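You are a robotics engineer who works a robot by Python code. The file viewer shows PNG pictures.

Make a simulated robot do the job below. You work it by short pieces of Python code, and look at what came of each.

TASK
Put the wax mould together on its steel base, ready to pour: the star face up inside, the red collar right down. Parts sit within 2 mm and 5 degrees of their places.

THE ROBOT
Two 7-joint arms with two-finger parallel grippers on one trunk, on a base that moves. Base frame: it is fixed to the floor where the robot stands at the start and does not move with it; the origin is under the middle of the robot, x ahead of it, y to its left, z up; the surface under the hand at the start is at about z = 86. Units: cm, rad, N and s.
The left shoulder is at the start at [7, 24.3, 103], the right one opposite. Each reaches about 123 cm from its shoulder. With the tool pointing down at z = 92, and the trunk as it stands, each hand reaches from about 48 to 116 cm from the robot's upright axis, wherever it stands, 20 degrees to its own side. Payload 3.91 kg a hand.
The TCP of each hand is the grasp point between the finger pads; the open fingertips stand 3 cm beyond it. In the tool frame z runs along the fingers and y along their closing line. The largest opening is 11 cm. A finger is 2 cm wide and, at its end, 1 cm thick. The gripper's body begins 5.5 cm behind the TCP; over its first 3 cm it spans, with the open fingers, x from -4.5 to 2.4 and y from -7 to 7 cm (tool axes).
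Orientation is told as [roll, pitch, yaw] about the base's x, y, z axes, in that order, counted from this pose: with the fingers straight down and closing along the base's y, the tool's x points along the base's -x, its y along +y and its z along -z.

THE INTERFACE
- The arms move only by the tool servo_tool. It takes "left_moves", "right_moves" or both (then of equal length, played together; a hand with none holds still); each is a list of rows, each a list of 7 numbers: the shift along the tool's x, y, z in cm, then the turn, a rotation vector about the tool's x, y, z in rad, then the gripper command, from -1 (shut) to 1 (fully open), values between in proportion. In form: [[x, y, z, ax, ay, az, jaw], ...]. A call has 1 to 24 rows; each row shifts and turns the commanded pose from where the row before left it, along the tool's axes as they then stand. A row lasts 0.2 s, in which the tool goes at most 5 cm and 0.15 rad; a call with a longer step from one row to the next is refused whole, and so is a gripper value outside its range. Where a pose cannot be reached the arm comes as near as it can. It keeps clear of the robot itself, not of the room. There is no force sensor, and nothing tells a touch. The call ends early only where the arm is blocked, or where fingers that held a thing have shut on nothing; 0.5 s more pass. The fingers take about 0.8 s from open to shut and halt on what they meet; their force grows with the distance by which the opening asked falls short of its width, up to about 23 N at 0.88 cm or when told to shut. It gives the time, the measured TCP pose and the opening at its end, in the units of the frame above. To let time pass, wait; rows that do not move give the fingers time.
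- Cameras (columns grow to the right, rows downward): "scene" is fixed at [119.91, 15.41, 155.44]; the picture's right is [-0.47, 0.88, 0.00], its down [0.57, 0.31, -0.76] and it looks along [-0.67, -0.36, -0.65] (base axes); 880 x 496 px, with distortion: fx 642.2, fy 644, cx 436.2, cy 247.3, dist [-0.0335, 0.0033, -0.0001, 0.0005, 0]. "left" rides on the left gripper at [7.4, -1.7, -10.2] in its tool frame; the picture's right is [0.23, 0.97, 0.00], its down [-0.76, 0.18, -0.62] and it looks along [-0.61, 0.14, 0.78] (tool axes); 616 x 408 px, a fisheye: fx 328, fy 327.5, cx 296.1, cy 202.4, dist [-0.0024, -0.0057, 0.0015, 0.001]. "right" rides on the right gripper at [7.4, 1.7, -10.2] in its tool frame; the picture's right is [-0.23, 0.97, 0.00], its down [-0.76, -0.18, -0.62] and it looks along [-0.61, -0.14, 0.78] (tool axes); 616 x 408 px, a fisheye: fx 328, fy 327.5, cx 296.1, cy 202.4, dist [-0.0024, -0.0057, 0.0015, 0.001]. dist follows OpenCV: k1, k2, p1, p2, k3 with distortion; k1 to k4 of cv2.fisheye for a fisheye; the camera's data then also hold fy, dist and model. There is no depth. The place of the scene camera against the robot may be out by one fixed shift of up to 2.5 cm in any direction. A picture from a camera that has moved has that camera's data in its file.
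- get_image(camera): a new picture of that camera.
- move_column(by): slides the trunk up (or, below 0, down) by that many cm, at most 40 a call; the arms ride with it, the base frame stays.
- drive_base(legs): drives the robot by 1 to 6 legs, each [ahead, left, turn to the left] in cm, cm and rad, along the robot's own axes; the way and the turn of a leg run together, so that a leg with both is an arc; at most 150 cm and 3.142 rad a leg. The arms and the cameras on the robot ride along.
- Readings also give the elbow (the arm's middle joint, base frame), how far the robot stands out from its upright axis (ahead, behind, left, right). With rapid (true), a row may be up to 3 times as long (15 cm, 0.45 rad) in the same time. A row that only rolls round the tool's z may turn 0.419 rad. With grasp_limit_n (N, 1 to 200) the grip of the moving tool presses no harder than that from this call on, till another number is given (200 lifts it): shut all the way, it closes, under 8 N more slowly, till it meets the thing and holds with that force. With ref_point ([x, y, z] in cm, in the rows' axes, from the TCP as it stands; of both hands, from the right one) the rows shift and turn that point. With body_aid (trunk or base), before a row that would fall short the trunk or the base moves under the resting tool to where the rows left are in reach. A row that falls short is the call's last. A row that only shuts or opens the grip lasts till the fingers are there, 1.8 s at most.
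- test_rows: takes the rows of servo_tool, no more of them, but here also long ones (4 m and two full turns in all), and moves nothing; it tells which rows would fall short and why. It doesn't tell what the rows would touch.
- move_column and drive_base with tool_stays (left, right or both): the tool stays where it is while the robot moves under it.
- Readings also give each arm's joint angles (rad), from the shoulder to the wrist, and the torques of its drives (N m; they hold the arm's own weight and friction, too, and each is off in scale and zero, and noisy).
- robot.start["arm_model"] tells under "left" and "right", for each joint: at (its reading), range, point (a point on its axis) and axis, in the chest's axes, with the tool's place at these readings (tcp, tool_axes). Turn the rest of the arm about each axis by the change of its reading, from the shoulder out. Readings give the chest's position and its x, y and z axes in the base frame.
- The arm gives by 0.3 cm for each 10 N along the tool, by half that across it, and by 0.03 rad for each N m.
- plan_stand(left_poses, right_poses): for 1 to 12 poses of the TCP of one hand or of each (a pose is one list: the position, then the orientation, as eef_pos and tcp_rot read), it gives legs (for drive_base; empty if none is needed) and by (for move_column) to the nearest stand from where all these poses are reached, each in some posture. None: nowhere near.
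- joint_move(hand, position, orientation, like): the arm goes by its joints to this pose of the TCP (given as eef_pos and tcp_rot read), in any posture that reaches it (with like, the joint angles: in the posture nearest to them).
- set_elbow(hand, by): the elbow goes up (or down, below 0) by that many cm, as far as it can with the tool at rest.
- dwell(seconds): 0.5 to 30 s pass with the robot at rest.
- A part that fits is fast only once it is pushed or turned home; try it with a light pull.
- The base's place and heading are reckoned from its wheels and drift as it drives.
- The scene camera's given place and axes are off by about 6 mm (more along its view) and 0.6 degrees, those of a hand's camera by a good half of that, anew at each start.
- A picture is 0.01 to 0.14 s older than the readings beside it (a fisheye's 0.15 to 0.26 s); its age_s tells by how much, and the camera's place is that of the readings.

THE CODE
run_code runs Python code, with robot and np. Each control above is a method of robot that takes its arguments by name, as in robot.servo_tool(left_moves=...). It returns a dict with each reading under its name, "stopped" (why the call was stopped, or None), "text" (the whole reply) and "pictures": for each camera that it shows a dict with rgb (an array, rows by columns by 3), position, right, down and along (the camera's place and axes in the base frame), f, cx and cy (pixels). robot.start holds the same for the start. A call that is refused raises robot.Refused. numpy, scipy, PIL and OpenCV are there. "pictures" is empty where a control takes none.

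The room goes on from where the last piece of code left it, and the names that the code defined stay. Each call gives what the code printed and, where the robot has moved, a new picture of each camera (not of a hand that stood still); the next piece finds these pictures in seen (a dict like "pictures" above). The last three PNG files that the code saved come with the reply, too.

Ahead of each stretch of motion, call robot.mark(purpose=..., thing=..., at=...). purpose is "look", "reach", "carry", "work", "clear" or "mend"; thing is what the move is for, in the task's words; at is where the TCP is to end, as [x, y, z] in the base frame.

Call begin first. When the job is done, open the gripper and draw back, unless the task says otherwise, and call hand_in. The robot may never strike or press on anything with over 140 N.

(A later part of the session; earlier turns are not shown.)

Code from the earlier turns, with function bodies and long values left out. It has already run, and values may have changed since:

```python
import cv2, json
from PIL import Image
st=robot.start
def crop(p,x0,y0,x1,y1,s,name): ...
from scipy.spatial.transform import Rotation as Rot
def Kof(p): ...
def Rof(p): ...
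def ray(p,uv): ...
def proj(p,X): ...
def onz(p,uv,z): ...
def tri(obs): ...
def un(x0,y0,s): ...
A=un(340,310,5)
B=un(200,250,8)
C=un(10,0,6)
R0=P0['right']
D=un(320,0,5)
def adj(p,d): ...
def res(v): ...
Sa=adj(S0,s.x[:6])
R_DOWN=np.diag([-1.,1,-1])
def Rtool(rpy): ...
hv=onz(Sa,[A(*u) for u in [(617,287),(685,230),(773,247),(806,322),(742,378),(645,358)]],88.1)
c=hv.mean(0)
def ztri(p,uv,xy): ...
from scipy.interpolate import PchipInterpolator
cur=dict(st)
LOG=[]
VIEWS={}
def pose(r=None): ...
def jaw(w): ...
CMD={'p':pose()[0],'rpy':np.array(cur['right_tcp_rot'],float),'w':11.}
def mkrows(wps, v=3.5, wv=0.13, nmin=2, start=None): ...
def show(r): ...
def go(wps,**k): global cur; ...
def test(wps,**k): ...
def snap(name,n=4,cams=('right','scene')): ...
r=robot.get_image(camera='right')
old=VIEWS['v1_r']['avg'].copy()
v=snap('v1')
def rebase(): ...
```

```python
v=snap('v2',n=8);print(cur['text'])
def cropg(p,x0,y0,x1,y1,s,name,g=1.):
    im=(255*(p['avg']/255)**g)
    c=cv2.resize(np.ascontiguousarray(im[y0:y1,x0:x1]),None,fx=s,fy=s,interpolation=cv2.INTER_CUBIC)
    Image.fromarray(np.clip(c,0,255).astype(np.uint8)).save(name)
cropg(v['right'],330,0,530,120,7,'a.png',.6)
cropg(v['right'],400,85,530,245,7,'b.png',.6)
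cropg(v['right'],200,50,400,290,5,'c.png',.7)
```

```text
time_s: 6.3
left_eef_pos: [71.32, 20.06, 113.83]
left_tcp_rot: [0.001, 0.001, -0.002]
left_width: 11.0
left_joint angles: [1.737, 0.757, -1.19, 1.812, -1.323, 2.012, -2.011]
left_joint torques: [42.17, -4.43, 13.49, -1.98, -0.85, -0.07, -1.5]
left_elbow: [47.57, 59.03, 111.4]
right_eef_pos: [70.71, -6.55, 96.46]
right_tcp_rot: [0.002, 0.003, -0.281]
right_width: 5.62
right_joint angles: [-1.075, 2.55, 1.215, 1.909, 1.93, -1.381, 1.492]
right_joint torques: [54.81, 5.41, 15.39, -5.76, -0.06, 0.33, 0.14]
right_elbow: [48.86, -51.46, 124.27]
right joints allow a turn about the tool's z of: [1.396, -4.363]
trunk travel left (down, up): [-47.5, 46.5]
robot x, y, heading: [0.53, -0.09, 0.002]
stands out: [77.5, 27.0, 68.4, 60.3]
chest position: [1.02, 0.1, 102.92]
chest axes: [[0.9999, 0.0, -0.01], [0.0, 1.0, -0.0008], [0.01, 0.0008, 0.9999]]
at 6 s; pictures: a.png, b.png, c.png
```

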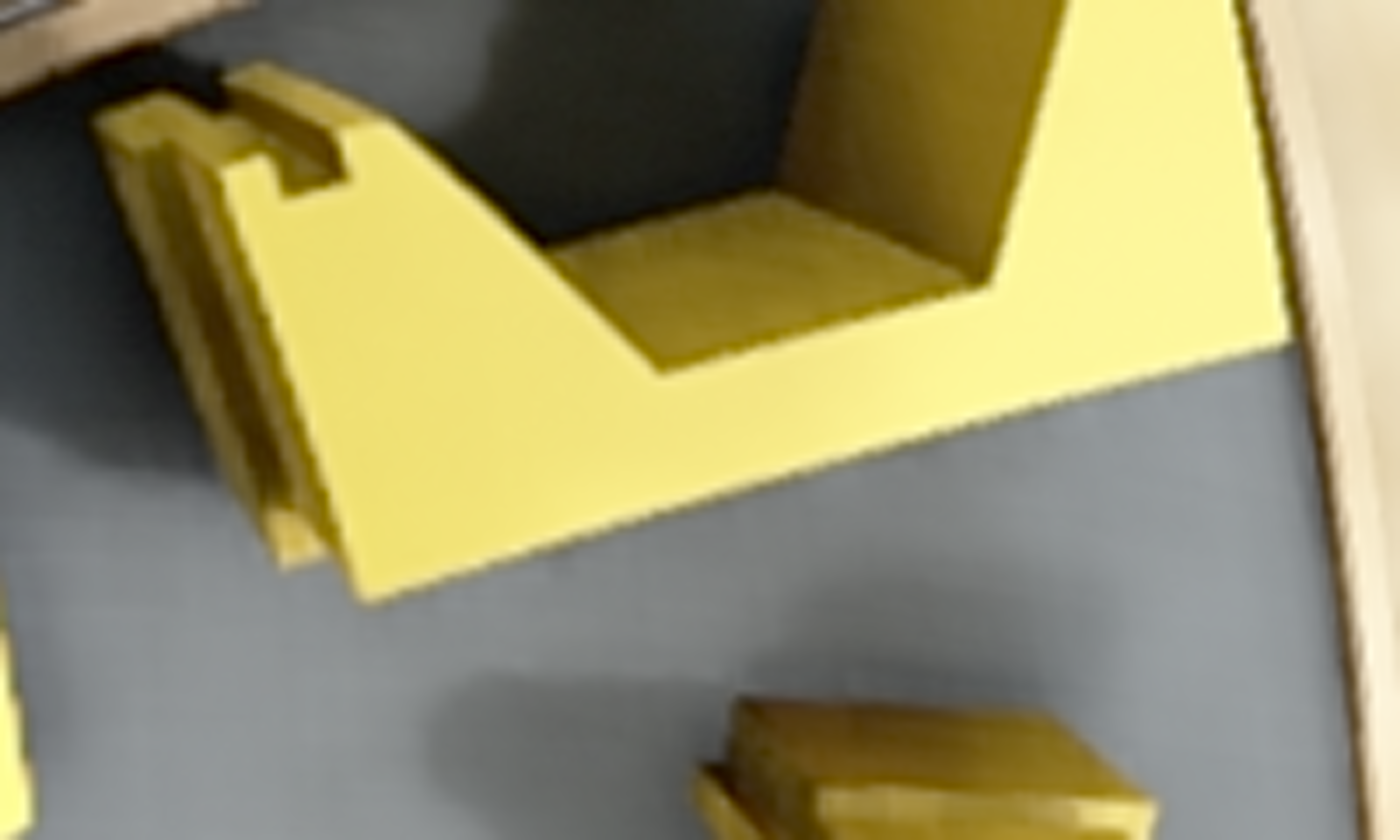

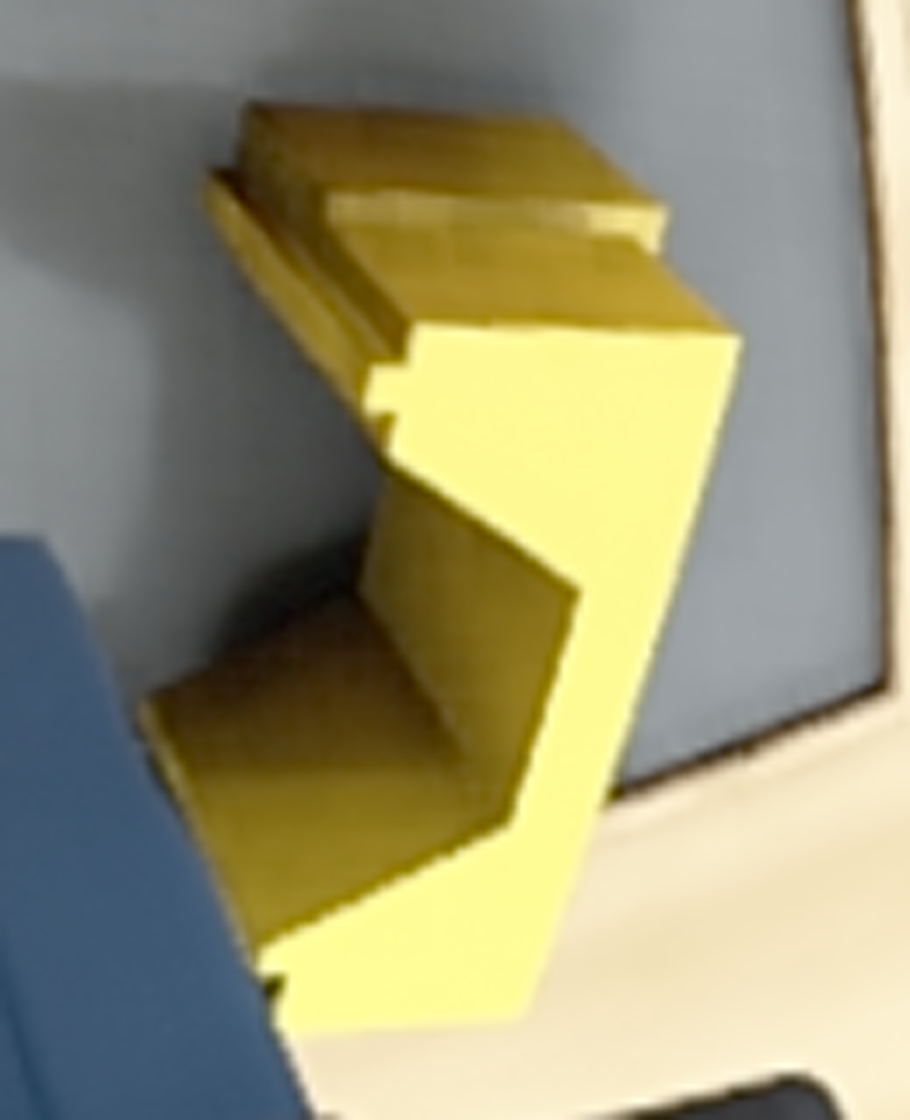

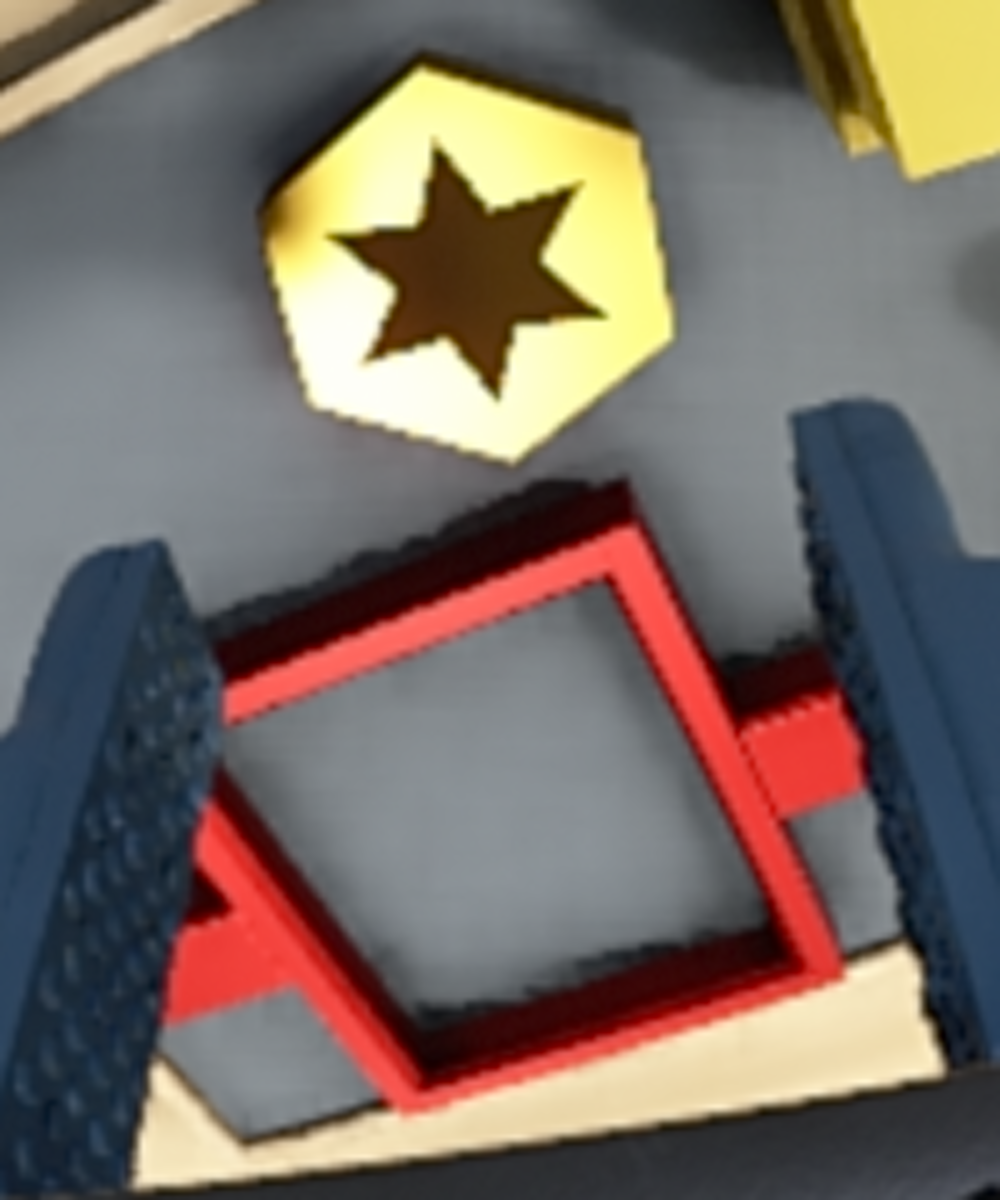

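```python
open('fit.py','w').write('''
import numpy as np, cv2
from scipy.ndimage import map_coordinates
PR={};VAL={}
def par(n,v,s):
    v=np.atleast_1d(np.array(v,float));PR[n]=(v.copy(),np.broadcast_to(np.array(s,float),v.shape).copy());VAL[n]=v.copy()
def rect(a,b,c=0,d=0): return np.array([[c-a,d-b],[c+a,d-b],[c+a,d+b],[c-a,d+b]])
def loop(P,z): 
    P=np.c_[P,np.full(len(P),z)];return list(np.stack([P,np.roll(P,-1,0)],1))
def vert(P,z0,z1): return [np.array([[*p,z0],[*p,z1]]) for p in P]
def frame(a,b,i,j,z0,z1): return [(rect((a-i)/2,b,s*(a+i)/2,0),z0,z1) for s in(-1,1)]+[(rect(a,(b-j)/2,0,s*(b+j)/2),z0,z1) for s in(-1,1)]
def model(kind,V,solid=False,w=None):
    if kind=='base':
        bx,by,rx,ry,ix,iy,h=V['d_base']
        if solid: return [(rect(bx,by),-1,0)]+frame(rx,ry,ix,iy,0,h)
        return np.array(loop(rect(bx,by),0)+loop(rect(rx,ry),h)+loop(rect(ix,iy),h)+loop(rect(ix,iy),0))
    if kind=='star':
        R,h,ro,ri=V['d_star'];a=np.arange(6)*np.pi/3;H=R*np.c_[np.cos(a),np.sin(a)]
        if solid: return [(H,0,h)]
        a=np.arange(12)*np.pi/6;S=np.tile([ro,ri],6)[:,None]*np.c_[np.cos(a),np.sin(a)]
        return np.array(loop(H,h)+loop(S,h)+loop(H,0))
    if kind=='half':
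        l,w_,e,R,H,hs,ut,tw,tl,gw,gl=V['d_half'];q=R*.8660254
        if solid:
            o=[]
            for E,Z in((0,H),(e,hs)):
                o+=[(np.array([[R,0],[l+E,0],[l+E,q],[R/2,q]]),0,Z),(np.array([[-l-E,0],[-R,0],[-R/2,q],[-l-E,q]]),0,Z),(np.array([[-l-E,q-1e-3],[l+E,q-1e-3],[l+E,w_+E],[-l-E,w_+E]]),0,Z)]
            return o+[(rect(tw,tl/2,-ut,-tl/2),0,H)]
        mid=[[-ut-tw,0],[-ut-tw,-tl],[-ut+tw,-tl],[-ut+tw,0],[-R,0],[-R/2,q],[R/2,q],[R,0],[ut-gw,0],[ut-gw,gl],[ut+gw,gl],[ut+gw,0]]
        top=np.array([[-l,0]]+mid+[[l,0],[l,w_],[-l,w_]]);bot=np.array([[-l-e,0]]+mid+[[l+e,0],[l+e,w_+e],[-l-e,w_+e]])
        return np.array(loop(top,H)+loop(bot,0)+loop(bot,hs)[-3:]+vert(top[[0,-3,-2,-1]],hs,H)+vert(bot[[0,-3,-2,-1]],0,hs)+vert(top[5:9],0,H))
    if kind=='collar':
        a,b,i,j,h,ta,tb=V['d_collar']
        if solid: return frame(a,b,i,j,0,h)+[(rect(ta,(tb-b)/2,0,s*(tb+b)/2),0,h) for s in(-1,1)]
        O=np.array([[-a,-b],[-ta,-b],[-ta,-tb],[ta,-tb],[ta,-b],[a,-b],[a,b],[ta,b],[ta,tb],[-ta,tb],[-ta,b],[-a,b]])
        return np.array(loop(O,h)+loop(rect(i,j),h)+loop(O,0)+loop(rect(i,j),0))
    if kind=='fing':
        fx,tz,dw=V['d_fing'];y=w/2+dw
        if solid: return [(rect(fx,.5,0,s*(y+.5)),-6,tz) for s in(-1,1)]+[(rect(fx,.85,0,s*(y+.85)),-6,tz-1.9) for s in(-1,1)]+[(rect(2.5,8),-14,-5.2),(rect(2,2,-3,0),-12,-5.2),(rect(5.5,5.5),-27,-13)]
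        return np.array([[[-fx,s*y,tz],[fx,s*y,tz]] for s in(-1,1)]+[[[-fx,s*y,tz],[-fx,s*y,-2]] for s in(-1,1)])
SC={}   # view -> list of (kind, posename, held)
MEAS={}
def rv(v): return cv2.Rodrigues(np.array(v,float))[0]
def toolpose(vn,V):
    p=VIEWS[vn];d=V.get('n_'+vn[:-2],np.zeros(6));return p['tcp']+d[:3],rv(d[3:])@p['T']
def camera(vn,V):
    p=VIEWS[vn];q={k:p[k] for k in('f','fy','cx','cy','dist','model')}
    if vn[-1]=='r':
        t,T=toolpose(vn,V);d=V['he'];q['position']=t+T@(HE_P+d[:3]);M=T@rv(d[3:])@HE_R
    else:
        d=V['cam_'+vn[-1]];q['position']=p['position']+d[:3];M=rv(d[3:])@Rof(p)
    q['right'],q['down'],q['along']=M.T;return q
def objpose(vn,o,V):
    kind,pn,held=o
    if kind=='fing': return toolpose(vn,V)
    d=V[pn];M=rv([d[4],d[5],0])@rv([0,0,np.radians(d[3])]);t=d[:3].copy()
    if held==True:
        tt,T=toolpose(vn,V);T=T@R_DOWN;return tt+T@t,T@M
    if held=='tray': t[2]+=V['ztray'][0]
    if held=='base':
        tb,Mb=objpose(vn,('base','base',False),V);return tb+Mb@t,Mb@M
    return t,M
def edges(vn,o,V):
    t,M=objpose(vn,o,V);return model(o[0],V,w=VIEWS[vn]['w'])@M.T+t
def visible(vn,X,V,own):
    c=camera(vn,V)['position'];ok=np.ones(len(X),bool)
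    for o in SC[vn]:
        t,M=objpose(vn,o,V);x=(X-t)@M;d=(c-t)@M-x;d/=np.linalg.norm(d,axis=1)[:,None]
        g=-.004 if o==own else (.12 if o[0]=='fing' else .02)
        for P,z0,z1 in model(o[0],V,True,VIEWS[vn]['w']):
            e=np.roll(P,-1,0)-P;n=np.c_[e[:,1],-e[:,0],np.zeros(len(e))];n/=np.linalg.norm(n,axis=1)[:,None]
            b=np.r_[(n[:,:2]*P).sum(1),z1,-z0]+g;n=np.r_[n,[[0,0,1],[0,0,-1]]]
            num=b-x@n.T;den=d@n.T;den[np.abs(den)<1e-9]=1e-9;tt=num/den
            hi=np.where(den>0,tt,1e9).min(1);lo=np.maximum(np.where(den<0,tt,-1e9).max(1),.04)
            ok&=~(hi>lo)
    return ok
def samples(vn,o,V,step=2.,trim=2.):
    cam=camera(vn,V);E=edges(vn,o,V);I=[];T=[]
    L=np.linalg.norm(proj(cam,E[:,0])-proj(cam,E[:,1]),axis=1)
    for i,l in enumerate(L):
        if l<2*trim+.5 or l>900: continue
        n=max(1,int((l-2*trim)/step));t=(trim+(np.arange(n)+.5)/n*(l-2*trim))/l;I+=[i]*n;T+=list(t)
    I=np.array(I,int);T=np.array(T)
    if len(I)==0: return I,T,np.zeros((0,2)),np.zeros((0,2))
    X=E[I,0]+(E[I,1]-E[I,0])*T[:,None];uv=proj(cam,X);d=proj(cam,X+(E[I,1]-E[I,0])*1e-3)-uv
    N=np.c_[-d[:,1],d[:,0]];N/=np.linalg.norm(N,axis=1)[:,None];h,w=VIEWS[vn]['rgb'].shape[:2]
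    ok=visible(vn,X,V,o)&(uv[:,0]>3)&(uv[:,0]<w-4)&(uv[:,1]>3)&(uv[:,1]<h-4)
    return I[ok],T[ok],uv[ok],N[ok]
def measure(vn,rad=2.):
    im=VIEWS[vn]['avg'];out=[];s=np.arange(-rad-.75,rad+.76,.25)
    from scipy.ndimage import spline_filter
    if 'spl' not in VIEWS[vn]: VIEWS[vn]['spl']=[spline_filter((255*(im[...,c]/255)**1.3).astype(float),3) for c in range(3)]
    for o in SC[vn]:
        I,T,uv,N=samples(vn,o,VAL)
        if len(I)==0: continue
        pr=0
        for k in(-1,0,1):
            Q=uv[:,None]+N[:,None]*s[None,:,None]+k*np.c_[N[:,1],-N[:,0]][:,None]
            pr=pr+np.stack([map_coordinates(c,[Q[...,1],Q[...,0]],order=3,prefilter=False,mode='mirror') for c in VIEWS[vn]['spl']],-1)/3
        g=np.linalg.norm(pr[:,4:]-pr[:,:-4],axis=2);ss=s[2:-2];k=g.argmax(1);ok=(k>0)&(k<len(ss)-1);k=np.clip(k,1,len(ss)-2);a=np.arange(len(k))
        g0,g1,g2=g[a,k-1],g[a,k],g[a,k+1];off=ss[k]+.25*np.clip(.5*(g0-g2)/(g0-2*g1+g2-1e-9),-1,1);ok&=g1>9
        out.append((o,I[ok],T[ok],(uv+N*off[:,None])[ok],N[ok],np.clip(g1[ok]/35,.3,1)))
    MEAS[vn]=out
PTS={}
def vres(vn,V,edge=True):
    cam=camera(vn,V);r=[np.zeros(0)]
    if edge:
        for o,I,T,uv,N,W in MEAS[vn]:
            E=edges(vn,o,V);X=E[I,0]+(E[I,1]-E[I,0])*T[:,None];r.append(((proj(cam,X)-uv)*N).sum(1)*W)
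    else:
        for o,i,uv in PTS.get(vn,[]): r.append((proj(cam,edges(vn,o,V)[i,0])[0]-uv)*1.3)
    return np.concatenate(r)
def deps(vn):
    d={'n_'+vn[:-2],'he' if vn[-1]=='r' else 'cam_'+vn[-1],'ztray','base'}
    for o in SC[vn]: d|={'d_'+o[0],o[1]}
    return d
def solve(views,free=None,edge=True,it=3):
    used=set().union(*[deps(v) for v in views]);free=[n for n in (free or VAL) if n in used]
    idx={};k=0
    for n in free: idx[n]=k;k+=len(VAL[n])
    for _ in range(it):
        sg=np.concatenate([PR[n][1] for n in free]);H=np.diag(1/sg**2);g=np.concatenate([VAL[n]-PR[n][0] for n in free])/sg**2
        for vn in views:
            r=vres(vn,VAL,edge)
            if len(r)==0: continue
            J=np.zeros((len(r),k))
            for n in deps(vn)&set(free):
                for j in range(len(VAL[n])):
                    V=dict(VAL);V[n]=VAL[n].copy();V[n][j]+=1e-5;J[:,idx[n]+j]=(vres(vn,V,edge)-r)/1e-5
            w=1/(1+(r/.5)**2) if edge else np.ones(len(r))
            H+=J.T@(J*w[:,None]);g+=J.T@(w*r)
        d=-np.linalg.solve(H,g)
        for n in free: VAL[n]=VAL[n]+d[idx[n]:idx[n]+len(VAL[n])]
    sd=np.sqrt(np.diag(np.linalg.inv(H)));return {n:sd[idx[n]:idx[n]+len(VAL[n])] for n in free}
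def refine(views,free=None,rads=(2,1.5,1.25),it=2):
    for rad in rads:
        for v in views: measure(v,rad)
        sd=solve(views,free,it=it)
    print({v:(len(r),round(float(np.sqrt(np.mean(r**2))),2)) for v in views for r in [vres(v,VAL)] if len(r)});return sd
def overlay(vn,x0,y0,x1,y1,s,name,g=.7):
    im=(255*(VIEWS[vn]['avg']/255)**g);c=np.clip(cv2.resize(np.ascontiguousarray(im[y0:y1,x0:x1]),None,fx=s,fy=s,interpolation=cv2.INTER_CUBIC),0,255).astype(np.uint8)
    for o in SC[vn]:
        for u in samples(vn,o,VAL,1.5,0.)[2]:
            q=(u-[x0,y0]+.5)*s-.5;cv2.circle(c,(int(round(q[0])),int(round(q[1]))),1,{'half':(255,0,255),'base':(255,0,0),'star':(0,90,255)}.get(o[0],(0,255,0)),-1)
    Image.fromarray(c).save(name)
def addview(n,objs,cams='rs'):
    par('n_'+n,np.zeros(6),[.02]*3+[.001]*3)
    for c in cams: SC[n+'_'+c]=list(objs)+([FING] if c!='l' else [])
FING=('fing',None,False)
''')
exec(open('fit.py').read())
hs=[(VIEWS[v]['T'].T@(VIEWS[v]['position']-VIEWS[v]['tcp']),VIEWS[v]['T'].T@Rof(VIEWS[v])) for v in('v0_r','v1_r','v2_r')]
for a,b in hs: print(a,Rot.from_matrix(b@hs[0][1].T).as_rotvec()*1000)
HE_P=np.mean([h[0] for h in hs],0);HE_R=Rot.from_matrix([h[1] for h in hs]).mean().as_matrix()
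par('he',np.zeros(6),[.3]*3+[.005]*3);par('cam_l',np.zeros(6),[.3]*3+[.005]*3);par('cam_s',np.zeros(6),[1.5]*3+[.009]*3)
par('d_base',[6.4,7.45,4.95,4.33,4.3,3.7,.6],.3);par('d_star',[2.58,.8,1.9,.95],.3);par('d_half',[3.89,3.25,.35,2.75,4.1,2.3,3.3,.16,.25,.22,.3],[.3]*7+[.1]*4)
par('d_collar',[4.67,4,4,3.35,1.1,1,6.2],.3);par('d_fing',[1,2.7,0],[.05,.3,.05]);par('ztray',87.1,1)
fl=[2,2,.003,5,1e-4,1e-4]
par('base',[73,-39.6,87.5,-2,0,0],[2,2,2,5,1e-4,1e-4]);par('star0',[70.33,-6.38,0,-16,0,0],fl);par('A0',[67.65,2.83,0,-97.4,0,0],fl);par('B0',[78.25,.03,0,-26,0,0],fl);par('col0',[78.6,-10.5,0,-3.4,0,0],fl)
BASE=('base','base',False);STAR0=('star','star0','tray');A0=('half','A0','tray');B0=('half','B0','tray');COL0=('collar','col0','tray')
ALL=[BASE,STAR0,A0,B0,COL0]
addview('v0',ALL,'rsl');addview('v1',ALL);addview('v2',ALL)
E1=un(150,0,4);Ea=un(330,0,7);Eb=un(400,85,7);Ec=un(200,50,5)
PTS['v0_s']=[(BASE,i,B(*u)) for i,u in enumerate([(548,78),(77,467),(683,790),(1130,347),(603,143),(246,452),(598,635),(948,298)])]+[(COL0,i,A(*u)) for i,u in [(0,(395,272)),(5,(190,520)),(6,(457,668)),(11,(653,403))]]+[(A0,14,A(890,298)),(A0,15,A(1163,447)),(A0,0,A(1223,360)),(B0,15,A(1030,568)),(B0,14,A(775,737)),(B0,13,A(683,635)),(B0,30,A(765,848))]+[(STAR0,i,A(*u)) for i,u in enumerate([(645,358),(742,378),(806,322),(773,247),(685,230),(617,287)])]+[(FING,0,(138.6,162.8))]
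PTS['v0_r']=[(BASE,1,D(120,420)),(BASE,2,D(757,356)),(COL0,0,D(1345,120)),(COL0,5,D(1305,455)),(FING,0,(196.4,200.4)),(FING,1,(417.9,159.6))]
PTS['v0_l']=[(COL0,0,C(172,272)),(COL0,6,C(447,690)),(A0,14,C(572,152)),(A0,15,C(950,222)),(B0,15,C(847,465)),(B0,14,C(698,775))]
PTS['v1_r']=[(BASE,i,E1(*u)) for i,u in [(0,(64,134)),(1,(299,666)),(2,(957,505)),(4,(220,152)),(5,(398,594)),(6,(808,489)),(7,(686,8))]]+[(FING,0,E1(260,788)),(FING,1,E1(986,650))]
PTS['v2_r']=[(A0,14,Ea(366,605)),(A0,15,Ea(1291,340)),(A0,13,Ea(220,168)),(A0,7,Ea(663,376)),(A0,6,Ea(993,283)),(B0,15,Eb(743,335)),(B0,0,Eb(412,322)),(B0,14,Eb(527,1018)),(B0,16,Eb(247,100)),(COL0,11,Ec(637,520)),(COL0,6,Ec(845,975)),(COL0,5,Ec(405,1115))]+[(STAR0,i,Ec(*u)) for i,u in enumerate([(513,466),(677,337),(640,135),(422,66),(263,222),(310,405)])]
vs=list(SC);solve(vs,edge=False,it=5)
for v in PTS: print(v,np.abs(vres(v,VAL,False)).max())
import time;t0=time.time();sd=refine(vs);print(time.time()-t0)
for n in sd: print(n,VAL[n],'+-',sd[n])
overlay('v2_r',200,0,530,290,4,'a.png');overlay('v1_r',150,0,450,220,4,'b.png');overlay('v0_s',340,310,620,496,5,'c.png')
```

```text
[  7.468   1.598 -10.128] [0. 0. 0.]
[  7.367   1.725 -10.119] [-1.37  -0.642 -2.242]
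[  7.524   1.855 -10.354] [ 1.986 -2.738 -1.522]
v0_s 1.3834178683005178
v0_r 1.179933644526227
v0_l 0.5678402153184507
v1_r 1.1118266718703467
v2_r 1.6106533524399538
{'v0_r': (593, 0.39), 'v0_s': (1003, 0.32), 'v0_l': (527, 0.3), 'v1_r': (1150, 0.4), 'v1_s': (997, 0.32), 'v2_r': (1163, 0.38), 'v2_s': (985, 0.32)}
3.213791847229004
he [ 0.135  0.075  0.109  0.008  0.002 -0.001] +- [0.057 0.016 0.173 0.001 0.001 0.001]
cam_l [-0.323  0.056  0.104 -0.003 -0.    -0.003] +- [0.114 0.089 0.185 0.002 0.003 0.002]
cam_s [ 0.877 -0.414  0.562 -0.004  0.004  0.019] +- [0.13  0.105 0.211 0.001 0.002 0.001]
d_base [6.467 7.504 4.919 4.343 4.316 3.816 0.869] +- [0.012 0.01  0.009 0.008 0.011 0.007 0.015]
d_star [2.617 1.014 1.788 0.889] +- [0.008 0.026 0.046 0.023]
d_half [3.884 3.29  0.298 2.682 4.127 2.129 3.282 0.16  0.284 0.238 0.353] +- [0.008 0.014 0.008 0.012 0.019 0.024 0.034 0.1   0.062 0.032 0.03 ]
d_collar [4.606 4.037 4.069 3.389 1.236 0.911 6.273] +- [0.01  0.011 0.012 0.011 0.019 0.014 0.045]
d_fing [1.006 2.708 0.041] +- [0.048 0.174 0.012]
ztray [87.119] +- [0.177]
base [ 72.862 -39.671  87.518  -2.027  -0.      0.   ] +- [0.056 0.021 0.176 0.076 0.    0.   ]
star0 [ 70.052  -6.522  -0.    -16.928  -0.      0.   ] +- [0.054 0.027 0.003 0.306 0.    0.   ]
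A0 [ 67.29    2.673   0.    -96.33   -0.      0.   ] +- [0.057 0.033 0.003 0.123 0.    0.   ]
B0 [ 77.907  -0.1    -0.    -25.76   -0.      0.   ] +- [0.055 0.031 0.003 0.154 0.    0.   ]
col0 [ 78.323 -10.603   0.     -3.571  -0.     -0.   ] +- [0.052 0.027 0.003 0.109 0.    0.   ]
n_v0 [-0.025 -0.013 -0.006 -0.     0.001  0.   ] +- [0.018 0.018 0.019 0.001 0.001 0.001]
n_v1 [ 0.026  0.014 -0.017  0.    -0.    -0.   ] +- [0.016 0.016 0.017 0.001 0.001 0.001]
n_v2 [-0.    -0.001  0.023 -0.001 -0.     0.001] +- [0.019 0.019 0.018 0.001 0.001 0.001]
at 6 s; pictures: a.png, b.png, c.png
```

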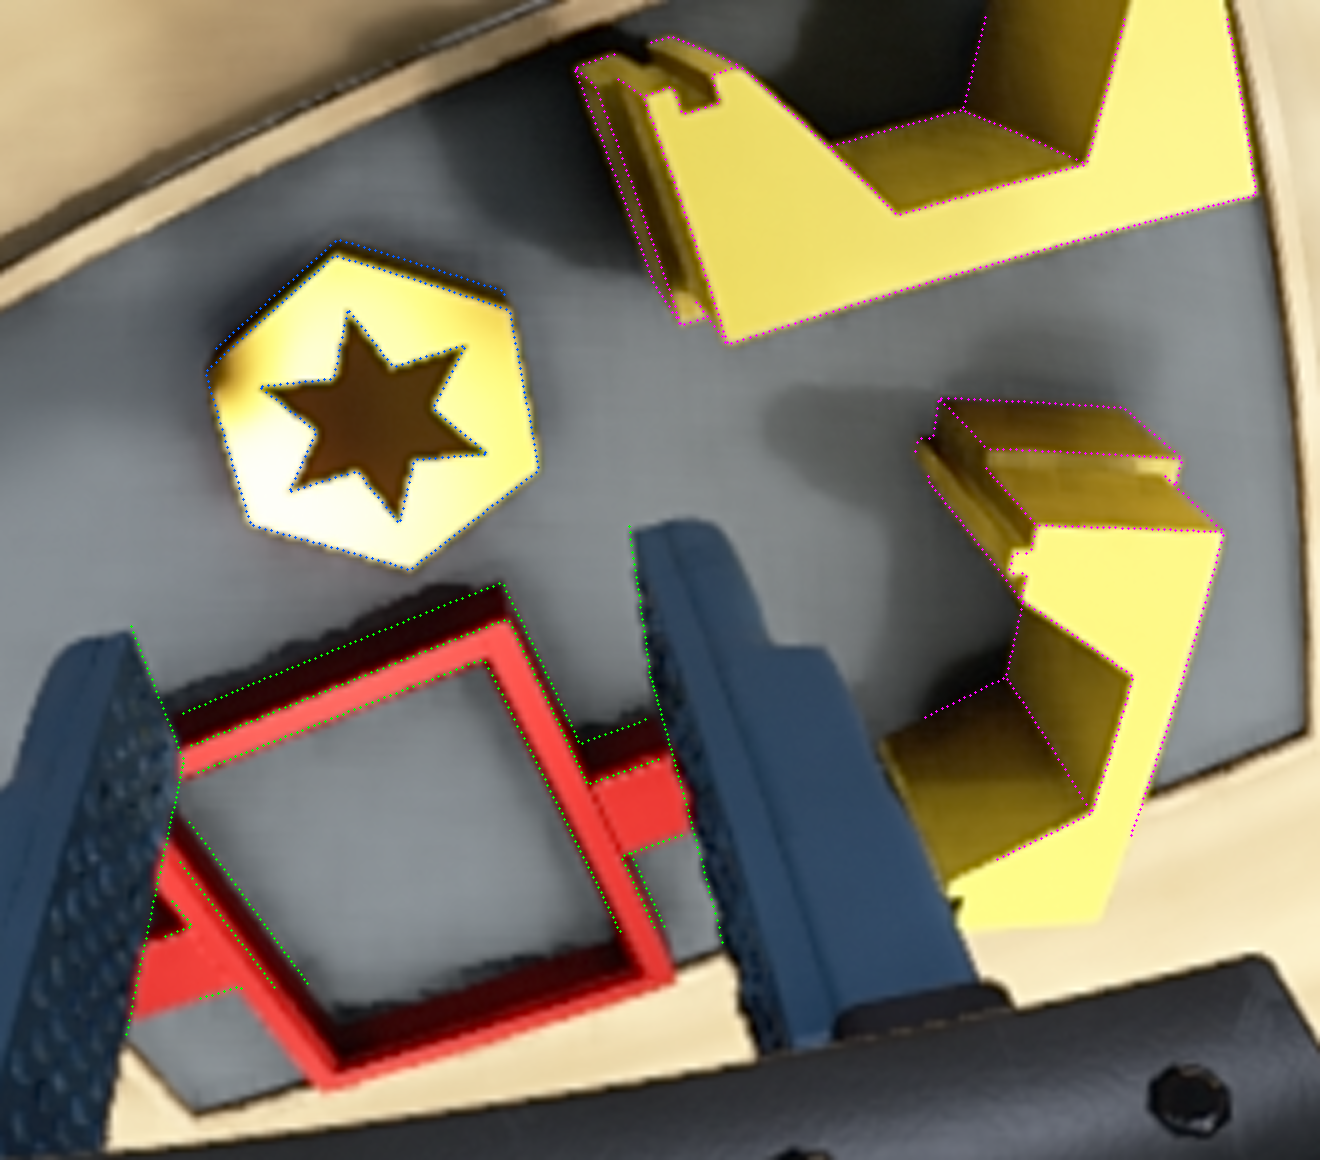

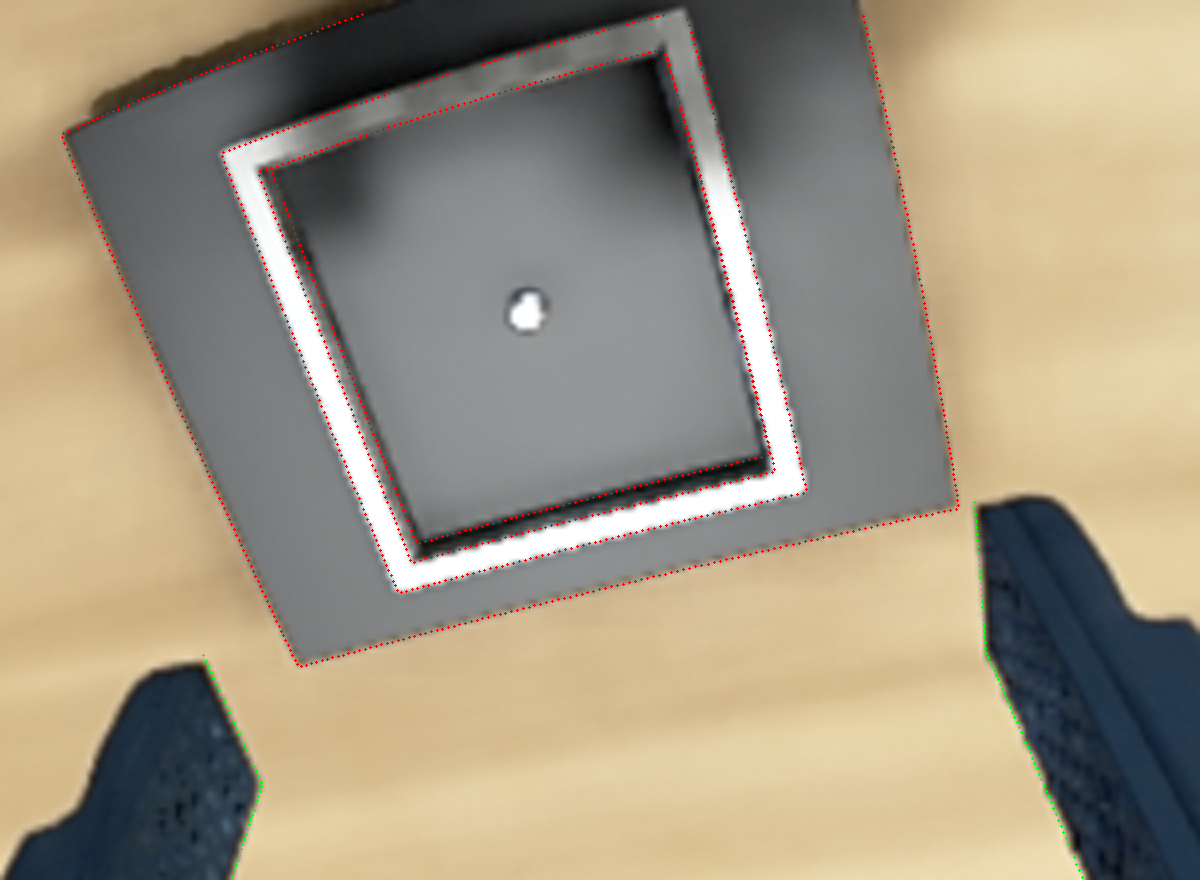

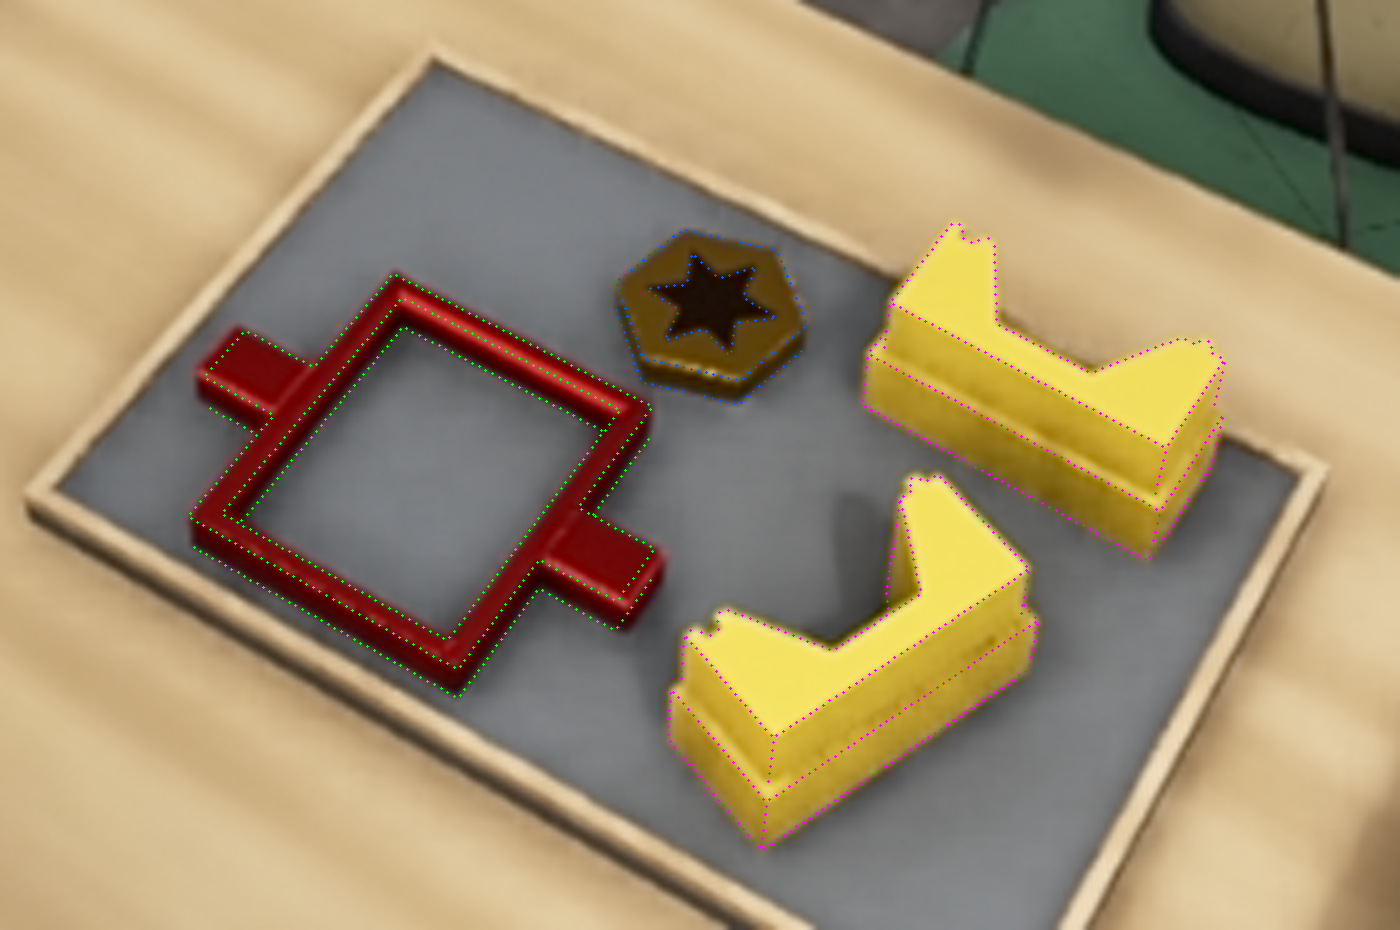

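```python
for n in('v0','v1','v2'): PR['n_'+n][1][:]=[.12]*3+[.002]*3
sd=refine(vs,rads=(1.5,1.5,1.25,1.25))
for n in sd: print(n,VAL[n],'+-',sd[n])
def fk(r,h='right'):
    m=st['arm_model'][h];R=np.eye(3);t=np.zeros(3)
    for q,a,p,ax in zip(r[h+'_joint angles'],m['at'],m['point'],m['axis']):
        ax=np.array(ax)/np.linalg.norm(ax);Ri=rv(ax*(q-a));ti=np.array(p)-Ri@p;t=t+R@ti;R=R@Ri
    Cc=np.array(r['chest axes']).T
    return r['chest position']+Cc@(R@m['tcp']+t),Cc@R@np.array(m['tool_axes']).T
for n,r in zip(('v0','v1','v2'),[st]+LOG):
    p=VIEWS[n+'_r'];Tc=Rof(p)@HE_R.T;tc=p['position']-Tc@HE_P;f,F=fk(r)
    print(n,'vision',VAL['n_'+n]*[1,1,1,1e3,1e3,1e3],'\n   cam',tc-p['tcp'],Rot.from_matrix(Tc@p['T'].T).as_rotvec()*1e3,'\n   fk',f-p['tcp'],Rot.from_matrix(F@p['T'].T).as_rotvec()*1e3, 'left',r['left_eef_pos'],fk(r,'left')[0])
```

```text
{'v0_r': (598, 0.39), 'v0_s': (1008, 0.32), 'v0_l': (532, 0.3), 'v1_r': (1154, 0.4), 'v1_s': (998, 0.32), 'v2_r': (1142, 0.3), 'v2_s': (989, 0.32)}
he [0.119 0.068 0.129 0.006 0.002 0.   ] +- [0.058 0.026 0.175 0.001 0.002 0.002]
cam_l [-0.262  0.02   0.123 -0.003 -0.001 -0.004] +- [0.143 0.152 0.191 0.002 0.003 0.002]
cam_s [ 0.875 -0.677  0.7   -0.001  0.003  0.017] +- [0.189 0.182 0.248 0.001 0.002 0.002]
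d_base [6.443 7.478 4.902 4.331 4.309 3.805 0.861] +- [0.02  0.022 0.015 0.013 0.015 0.012 0.016]
d_star [2.617 1.003 1.786 0.889] +- [0.01  0.026 0.046 0.023]
d_half [3.883 3.288 0.298 2.681 4.139 2.135 3.283 0.16  0.284 0.238 0.352] +- [0.012 0.016 0.008 0.014 0.024 0.025 0.035 0.1   0.062 0.032 0.03 ]
d_collar [4.598 4.044 4.072 3.379 1.226 0.907 6.401] +- [0.015 0.015 0.015 0.014 0.019 0.013 0.05 ]
d_fing [1.01  2.726 0.038] +- [0.049 0.177 0.012]
ztray [87.166] +- [0.195]
base [ 72.884 -39.628  87.535  -2.124   0.      0.   ] +- [0.087 0.076 0.194 0.115 0.    0.   ]
star0 [ 70.117  -6.524  -0.    -16.996  -0.      0.   ] +- [0.093 0.09  0.003 0.319 0.    0.   ]
A0 [ 67.36    2.668  -0.    -96.377   0.      0.   ] +- [0.101 0.106 0.003 0.149 0.    0.   ]
B0 [ 77.965  -0.119   0.    -25.885   0.      0.   ] +- [0.1   0.101 0.003 0.174 0.    0.   ]
col0 [ 78.379 -10.627   0.     -3.656  -0.     -0.   ] +- [0.092 0.084 0.003 0.136 0.    0.   ]
n_v0 [-0.079 -0.011 -0.051  0.     0.    -0.   ] +- [0.082 0.091 0.083 0.001 0.002 0.001]
n_v1 [ 0.069  0.024 -0.057  0.     0.    -0.001] +- [0.072 0.073 0.072 0.001 0.002 0.001]
n_v2 [ 0.05  -0.009  0.083 -0.001 -0.     0.001] +- [0.08  0.093 0.077 0.001 0.002 0.001]
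v0 vision [-0.079 -0.011 -0.051  0.026  0.26  -0.494] 
   cam [-0.029 -0.135 -0.081] [ 0.204  1.128 -1.254] 
   fk [-1.104  0.118  0.824] [-2.395 -7.557 -0.74 ] left [71.31, 19.99, 113.88] [ 70.233  20.079 114.584]
v1 vision [ 0.069  0.024 -0.057  0.273  0.466 -0.503] 
   cam [ 0.084  0.015 -0.088] [1.613 0.351 0.984] 
   fk [-0.797  0.109  0.591] [-1.654 -7.312 -0.136] left [71.31, 20.01, 113.86] [ 70.294  20.102 114.527]
v2 vision [ 0.05  -0.009  0.083 -1.051 -0.115  1.043] 
   cam [-0.02   0.123  0.169] [-2.157 -1.056  0.269] 
   fk [-0.942  0.145  0.667] [ -4.814 -10.211  -0.547] left [71.32, 20.06, 113.83] [ 70.189  20.137 114.425]
at 6 s; pictures: none, as the robot has not moved
```

```python
_add=addview
def addview(n,objs,cams='rs'):
    _add(n,objs,cams);setprior(n);VAL['n_'+n]=PR['n_'+n][0].copy()
HE_P=np.array([7.4,1.7,-10.2]);VAL['he'][:3]+=np.mean([h[0] for h in hs],0)-HE_P
def camdelta(n):
    p=VIEWS[n+'_r'];Tc=Rof(p)@HE_R.T;return np.r_[p['position']-Tc@HE_P-p['tcp'],Rot.from_matrix(Tc@p['T'].T).as_rotvec()]
def setprior(n):
    PR['n_'+n][0][:]=camdelta(n)/2;PR['n_'+n][1][:]=[.07]*3+[.0015]*3
for n in('v0','v1','v2'):setprior(n)
sd=refine(vs,rads=(1.25,))
def rebase(n):
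    t,T=toolpose(n+'_r',VAL);CMD['p']=t.copy();print('at',t,np.degrees(Rot.from_matrix(T@R_DOWN).as_euler('xyz')),'corr',VAL['n_'+n][:3],'cam',camdelta(n)[:3])
rebase('v2');s_=VAL['star0'];zg=VAL['ztray'][0]+VAL['d_fing'][1]+.18;print(s_,zg)
robot.mark(purpose='reach',thing='star plate',at=[float(s_[0]),float(s_[1]),float(zg)])
go([(s_[0],s_[1],94.3,s_[3],5.6),(s_[0],s_[1],zg+1.3,s_[3],5.6)],v=1.5)
```

```text
{'v0_r': (599, 0.38), 'v0_s': (1009, 0.33), 'v0_l': (534, 0.3), 'v1_r': (1160, 0.4), 'v1_s': (1000, 0.33), 'v2_r': (1140, 0.3), 'v2_s': (992, 0.33)}
at [70.708 -6.485 96.552] [  0.044   0.119 -16.045] corr [-0.002  0.065  0.092] cam [-0.064  0.162  0.169]
[ 70.083  -6.459  -0.    -16.973  -0.      0.   ] 90.04376030986089
5 rows; aim [70.083 -6.459 91.344]
t 7.6 pos [69.79, -6.4, 91.21] rot [ -0.115   0.057 -16.96 ] w 5.62 stop None 
  q [-1.117, 2.555, 1.173, 1.944, 1.871, -1.318, 1.541] tau [54.03, 5.74, 15.17, -5.55, 0.08, 0.26, 0.14] chest [1.02, 0.11, 102.98]
at 8 s; pictures: scene, right
```

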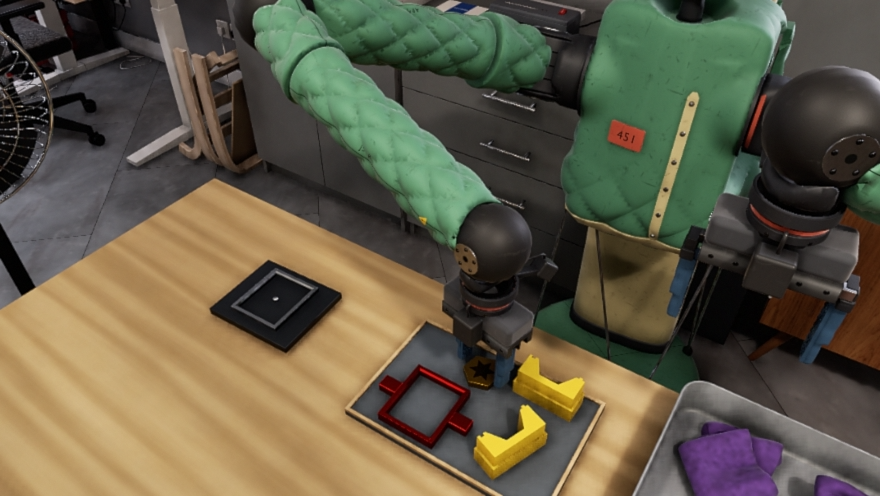

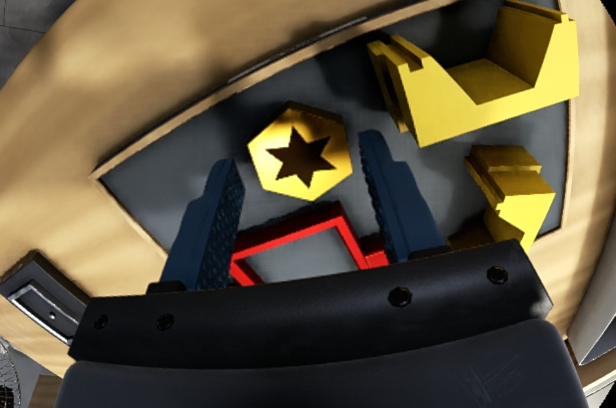

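```python
def look(n,objs,first=(4,3,2),free=()):
    snap(n,n=6);addview(n,objs)
    refine([n+'_r',n+'_s'],free=['n_'+n,*free],rads=first)
    for v in (n+'_r',n+'_s'):
        if v not in vs: vs.append(v)
    return refine(vs,rads=(1.5,1.25))
def pr(*ns):
    for n in ns: print(n,VAL[n],'+-',sd.get(n))
def rel(n,o):
    t,T=toolpose(n+'_r',VAL);a,M=objpose(n+'_r',o,VAL);T=T@R_DOWN;return T.T@(a-t),np.degrees(Rot.from_matrix(T.T@M).as_euler('xyz'))
sd=look('v3',ALL);pr('he','d_fing','d_star','ztray','star0','base');rebase('v3');print(rel('v3',STAR0))
overlay('v3_r',180,40,480,290,4,'a.png')
```

```text
{'v3_r': (1050, 0.38), 'v3_s': (1008, 0.63)}
{'v0_r': (602, 0.38), 'v0_s': (1012, 0.31), 'v0_l': (543, 0.32), 'v1_r': (1166, 0.41), 'v1_s': (1006, 0.32), 'v2_r': (1138, 0.31), 'v2_s': (996, 0.32), 'v3_r': (1032, 0.28), 'v3_s': (957, 0.32)}
he [0.157 0.09  0.118 0.006 0.003 0.   ] +- [0.055 0.019 0.173 0.001 0.001 0.001]
d_fing [1.014 2.715 0.035] +- [0.049 0.174 0.01 ]
d_star [2.618 1.02  1.818 0.903] +- [0.007 0.021 0.028 0.014]
ztray [87.025] +- [0.181]
star0 [ 70.082  -6.394  -0.    -16.956  -0.      0.   ] +- [0.065 0.046 0.003 0.206 0.    0.   ]
base [ 72.869 -39.632  87.401  -2.105   0.      0.   ] +- [0.065 0.046 0.18  0.094 0.    0.   ]
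at [69.841 -6.428 91.323] [ -0.104   0.145 -16.976] corr [ 0.051 -0.028  0.113] cam [ 0.039  0.073 -0.057]
(array([ 0.231,  0.11 , -4.298]), array([ 0.103, -0.145,  0.019]))
at 8 s; pictures: a.png
```

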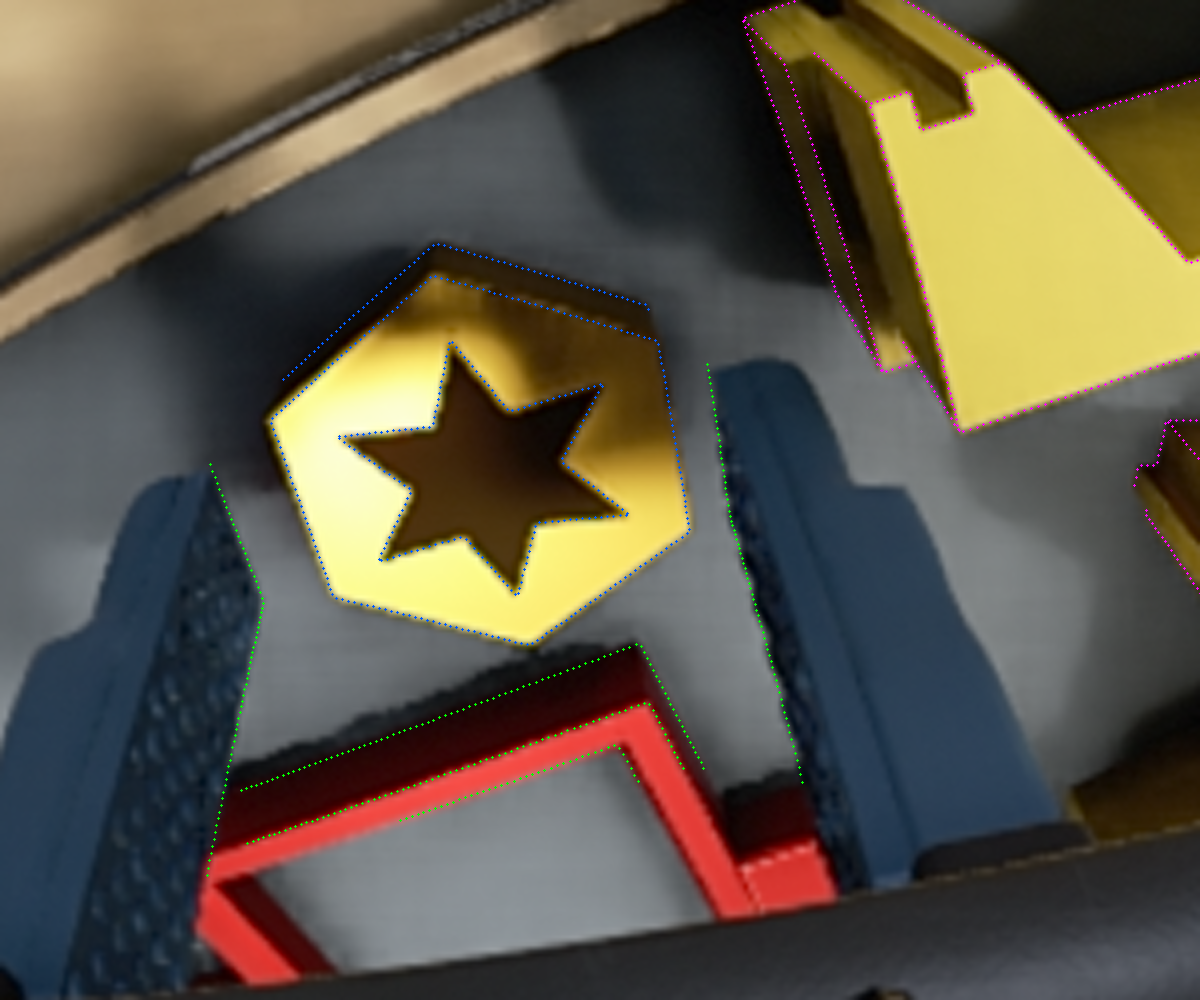

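```python
_model=model
def model(kind,V,solid=False,w=None):
    E=_model(kind,V,solid,w)
    if kind=='fing' and not solid:
        fx,tz,dw=V['d_fing'];y=w/2+dw
        E=np.concatenate([E,np.array([[[fx,s*(y-.05),tz],[fx,s*(y+.42),tz]] for s in(-1,1)])])
    return E
PR['d_fing'][0][0]=.92;PR['d_fing'][1][0]=.15
sd=refine(vs,rads=(3,1.5,1.25,1.25));pr('he','d_fing','d_star','ztray','star0','base');rebase('v3');print(rel('v3',STAR0))
s_=VAL['star0'];zg=VAL['ztray'][0]+VAL['d_fing'][1]+.2;print(zg)
go([(s_[0],s_[1],zg,s_[3],5.6)],v=.6)
def grip(w,n=1,**k):
    global cur
    cur=robot.servo_tool(right_moves=[[0,0,0,0,0,0,jaw(w)]]*n,**k);LOG.append(cur);CMD['w']=w;show(cur)
grip(0,grasp_limit_n=15)
```

```text
{'v0_r': (602, 0.38), 'v0_s': (1021, 0.32), 'v0_l': (545, 0.32), 'v1_r': (1165, 0.42), 'v1_s': (1010, 0.32), 'v2_r': (1158, 0.31), 'v2_s': (1002, 0.32), 'v3_r': (1049, 0.28), 'v3_s': (962, 0.32)}
he [0.205 0.089 0.12  0.006 0.003 0.   ] +- [0.026 0.019 0.173 0.001 0.001 0.001]
d_fing [0.964 2.715 0.034] +- [0.009 0.175 0.01 ]
d_star [2.619 1.022 1.819 0.903] +- [0.007 0.021 0.028 0.014]
ztray [87.017] +- [0.18]
star0 [ 70.034  -6.383  -0.    -16.957  -0.      0.   ] +- [0.045 0.045 0.003 0.204 0.    0.   ]
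base [ 72.823 -39.628  87.393  -2.103   0.      0.   ] +- [0.046 0.045 0.18  0.092 0.    0.   ]
at [69.84  -6.43  91.322] [ -0.102   0.146 -16.979] corr [ 0.05  -0.03   0.112] cam [ 0.039  0.073 -0.057]
(array([ 0.183,  0.109, -4.304]), array([ 0.102, -0.146,  0.022]))
89.93202149784061
3 rows; aim [70.034 -6.383 89.932]
t 8.5 pos [69.99, -6.34, 89.95] rot [  0.      0.057 -16.845] w 5.62 stop None 
  q [-1.147, 2.553, 1.183, 1.944, 1.845, -1.316, 1.548] tau [52.57, 5.51, 14.22, -4.76, 0.21, 0.1, 0.25] chest [1.02, 0.12, 103.0]
t 9.4 pos [69.99, -6.32, 89.95] rot [  0.     -0.057 -16.845] w 4.59 stop None 
  q [-1.147, 2.553, 1.183, 1.944, 1.845, -1.316, 1.548] tau [51.35, 5.57, 13.98, -4.86, 0.07, 0.53, 0.16] chest [0.98, 0.11, 102.99]
at 9 s; pictures: scene, right
```

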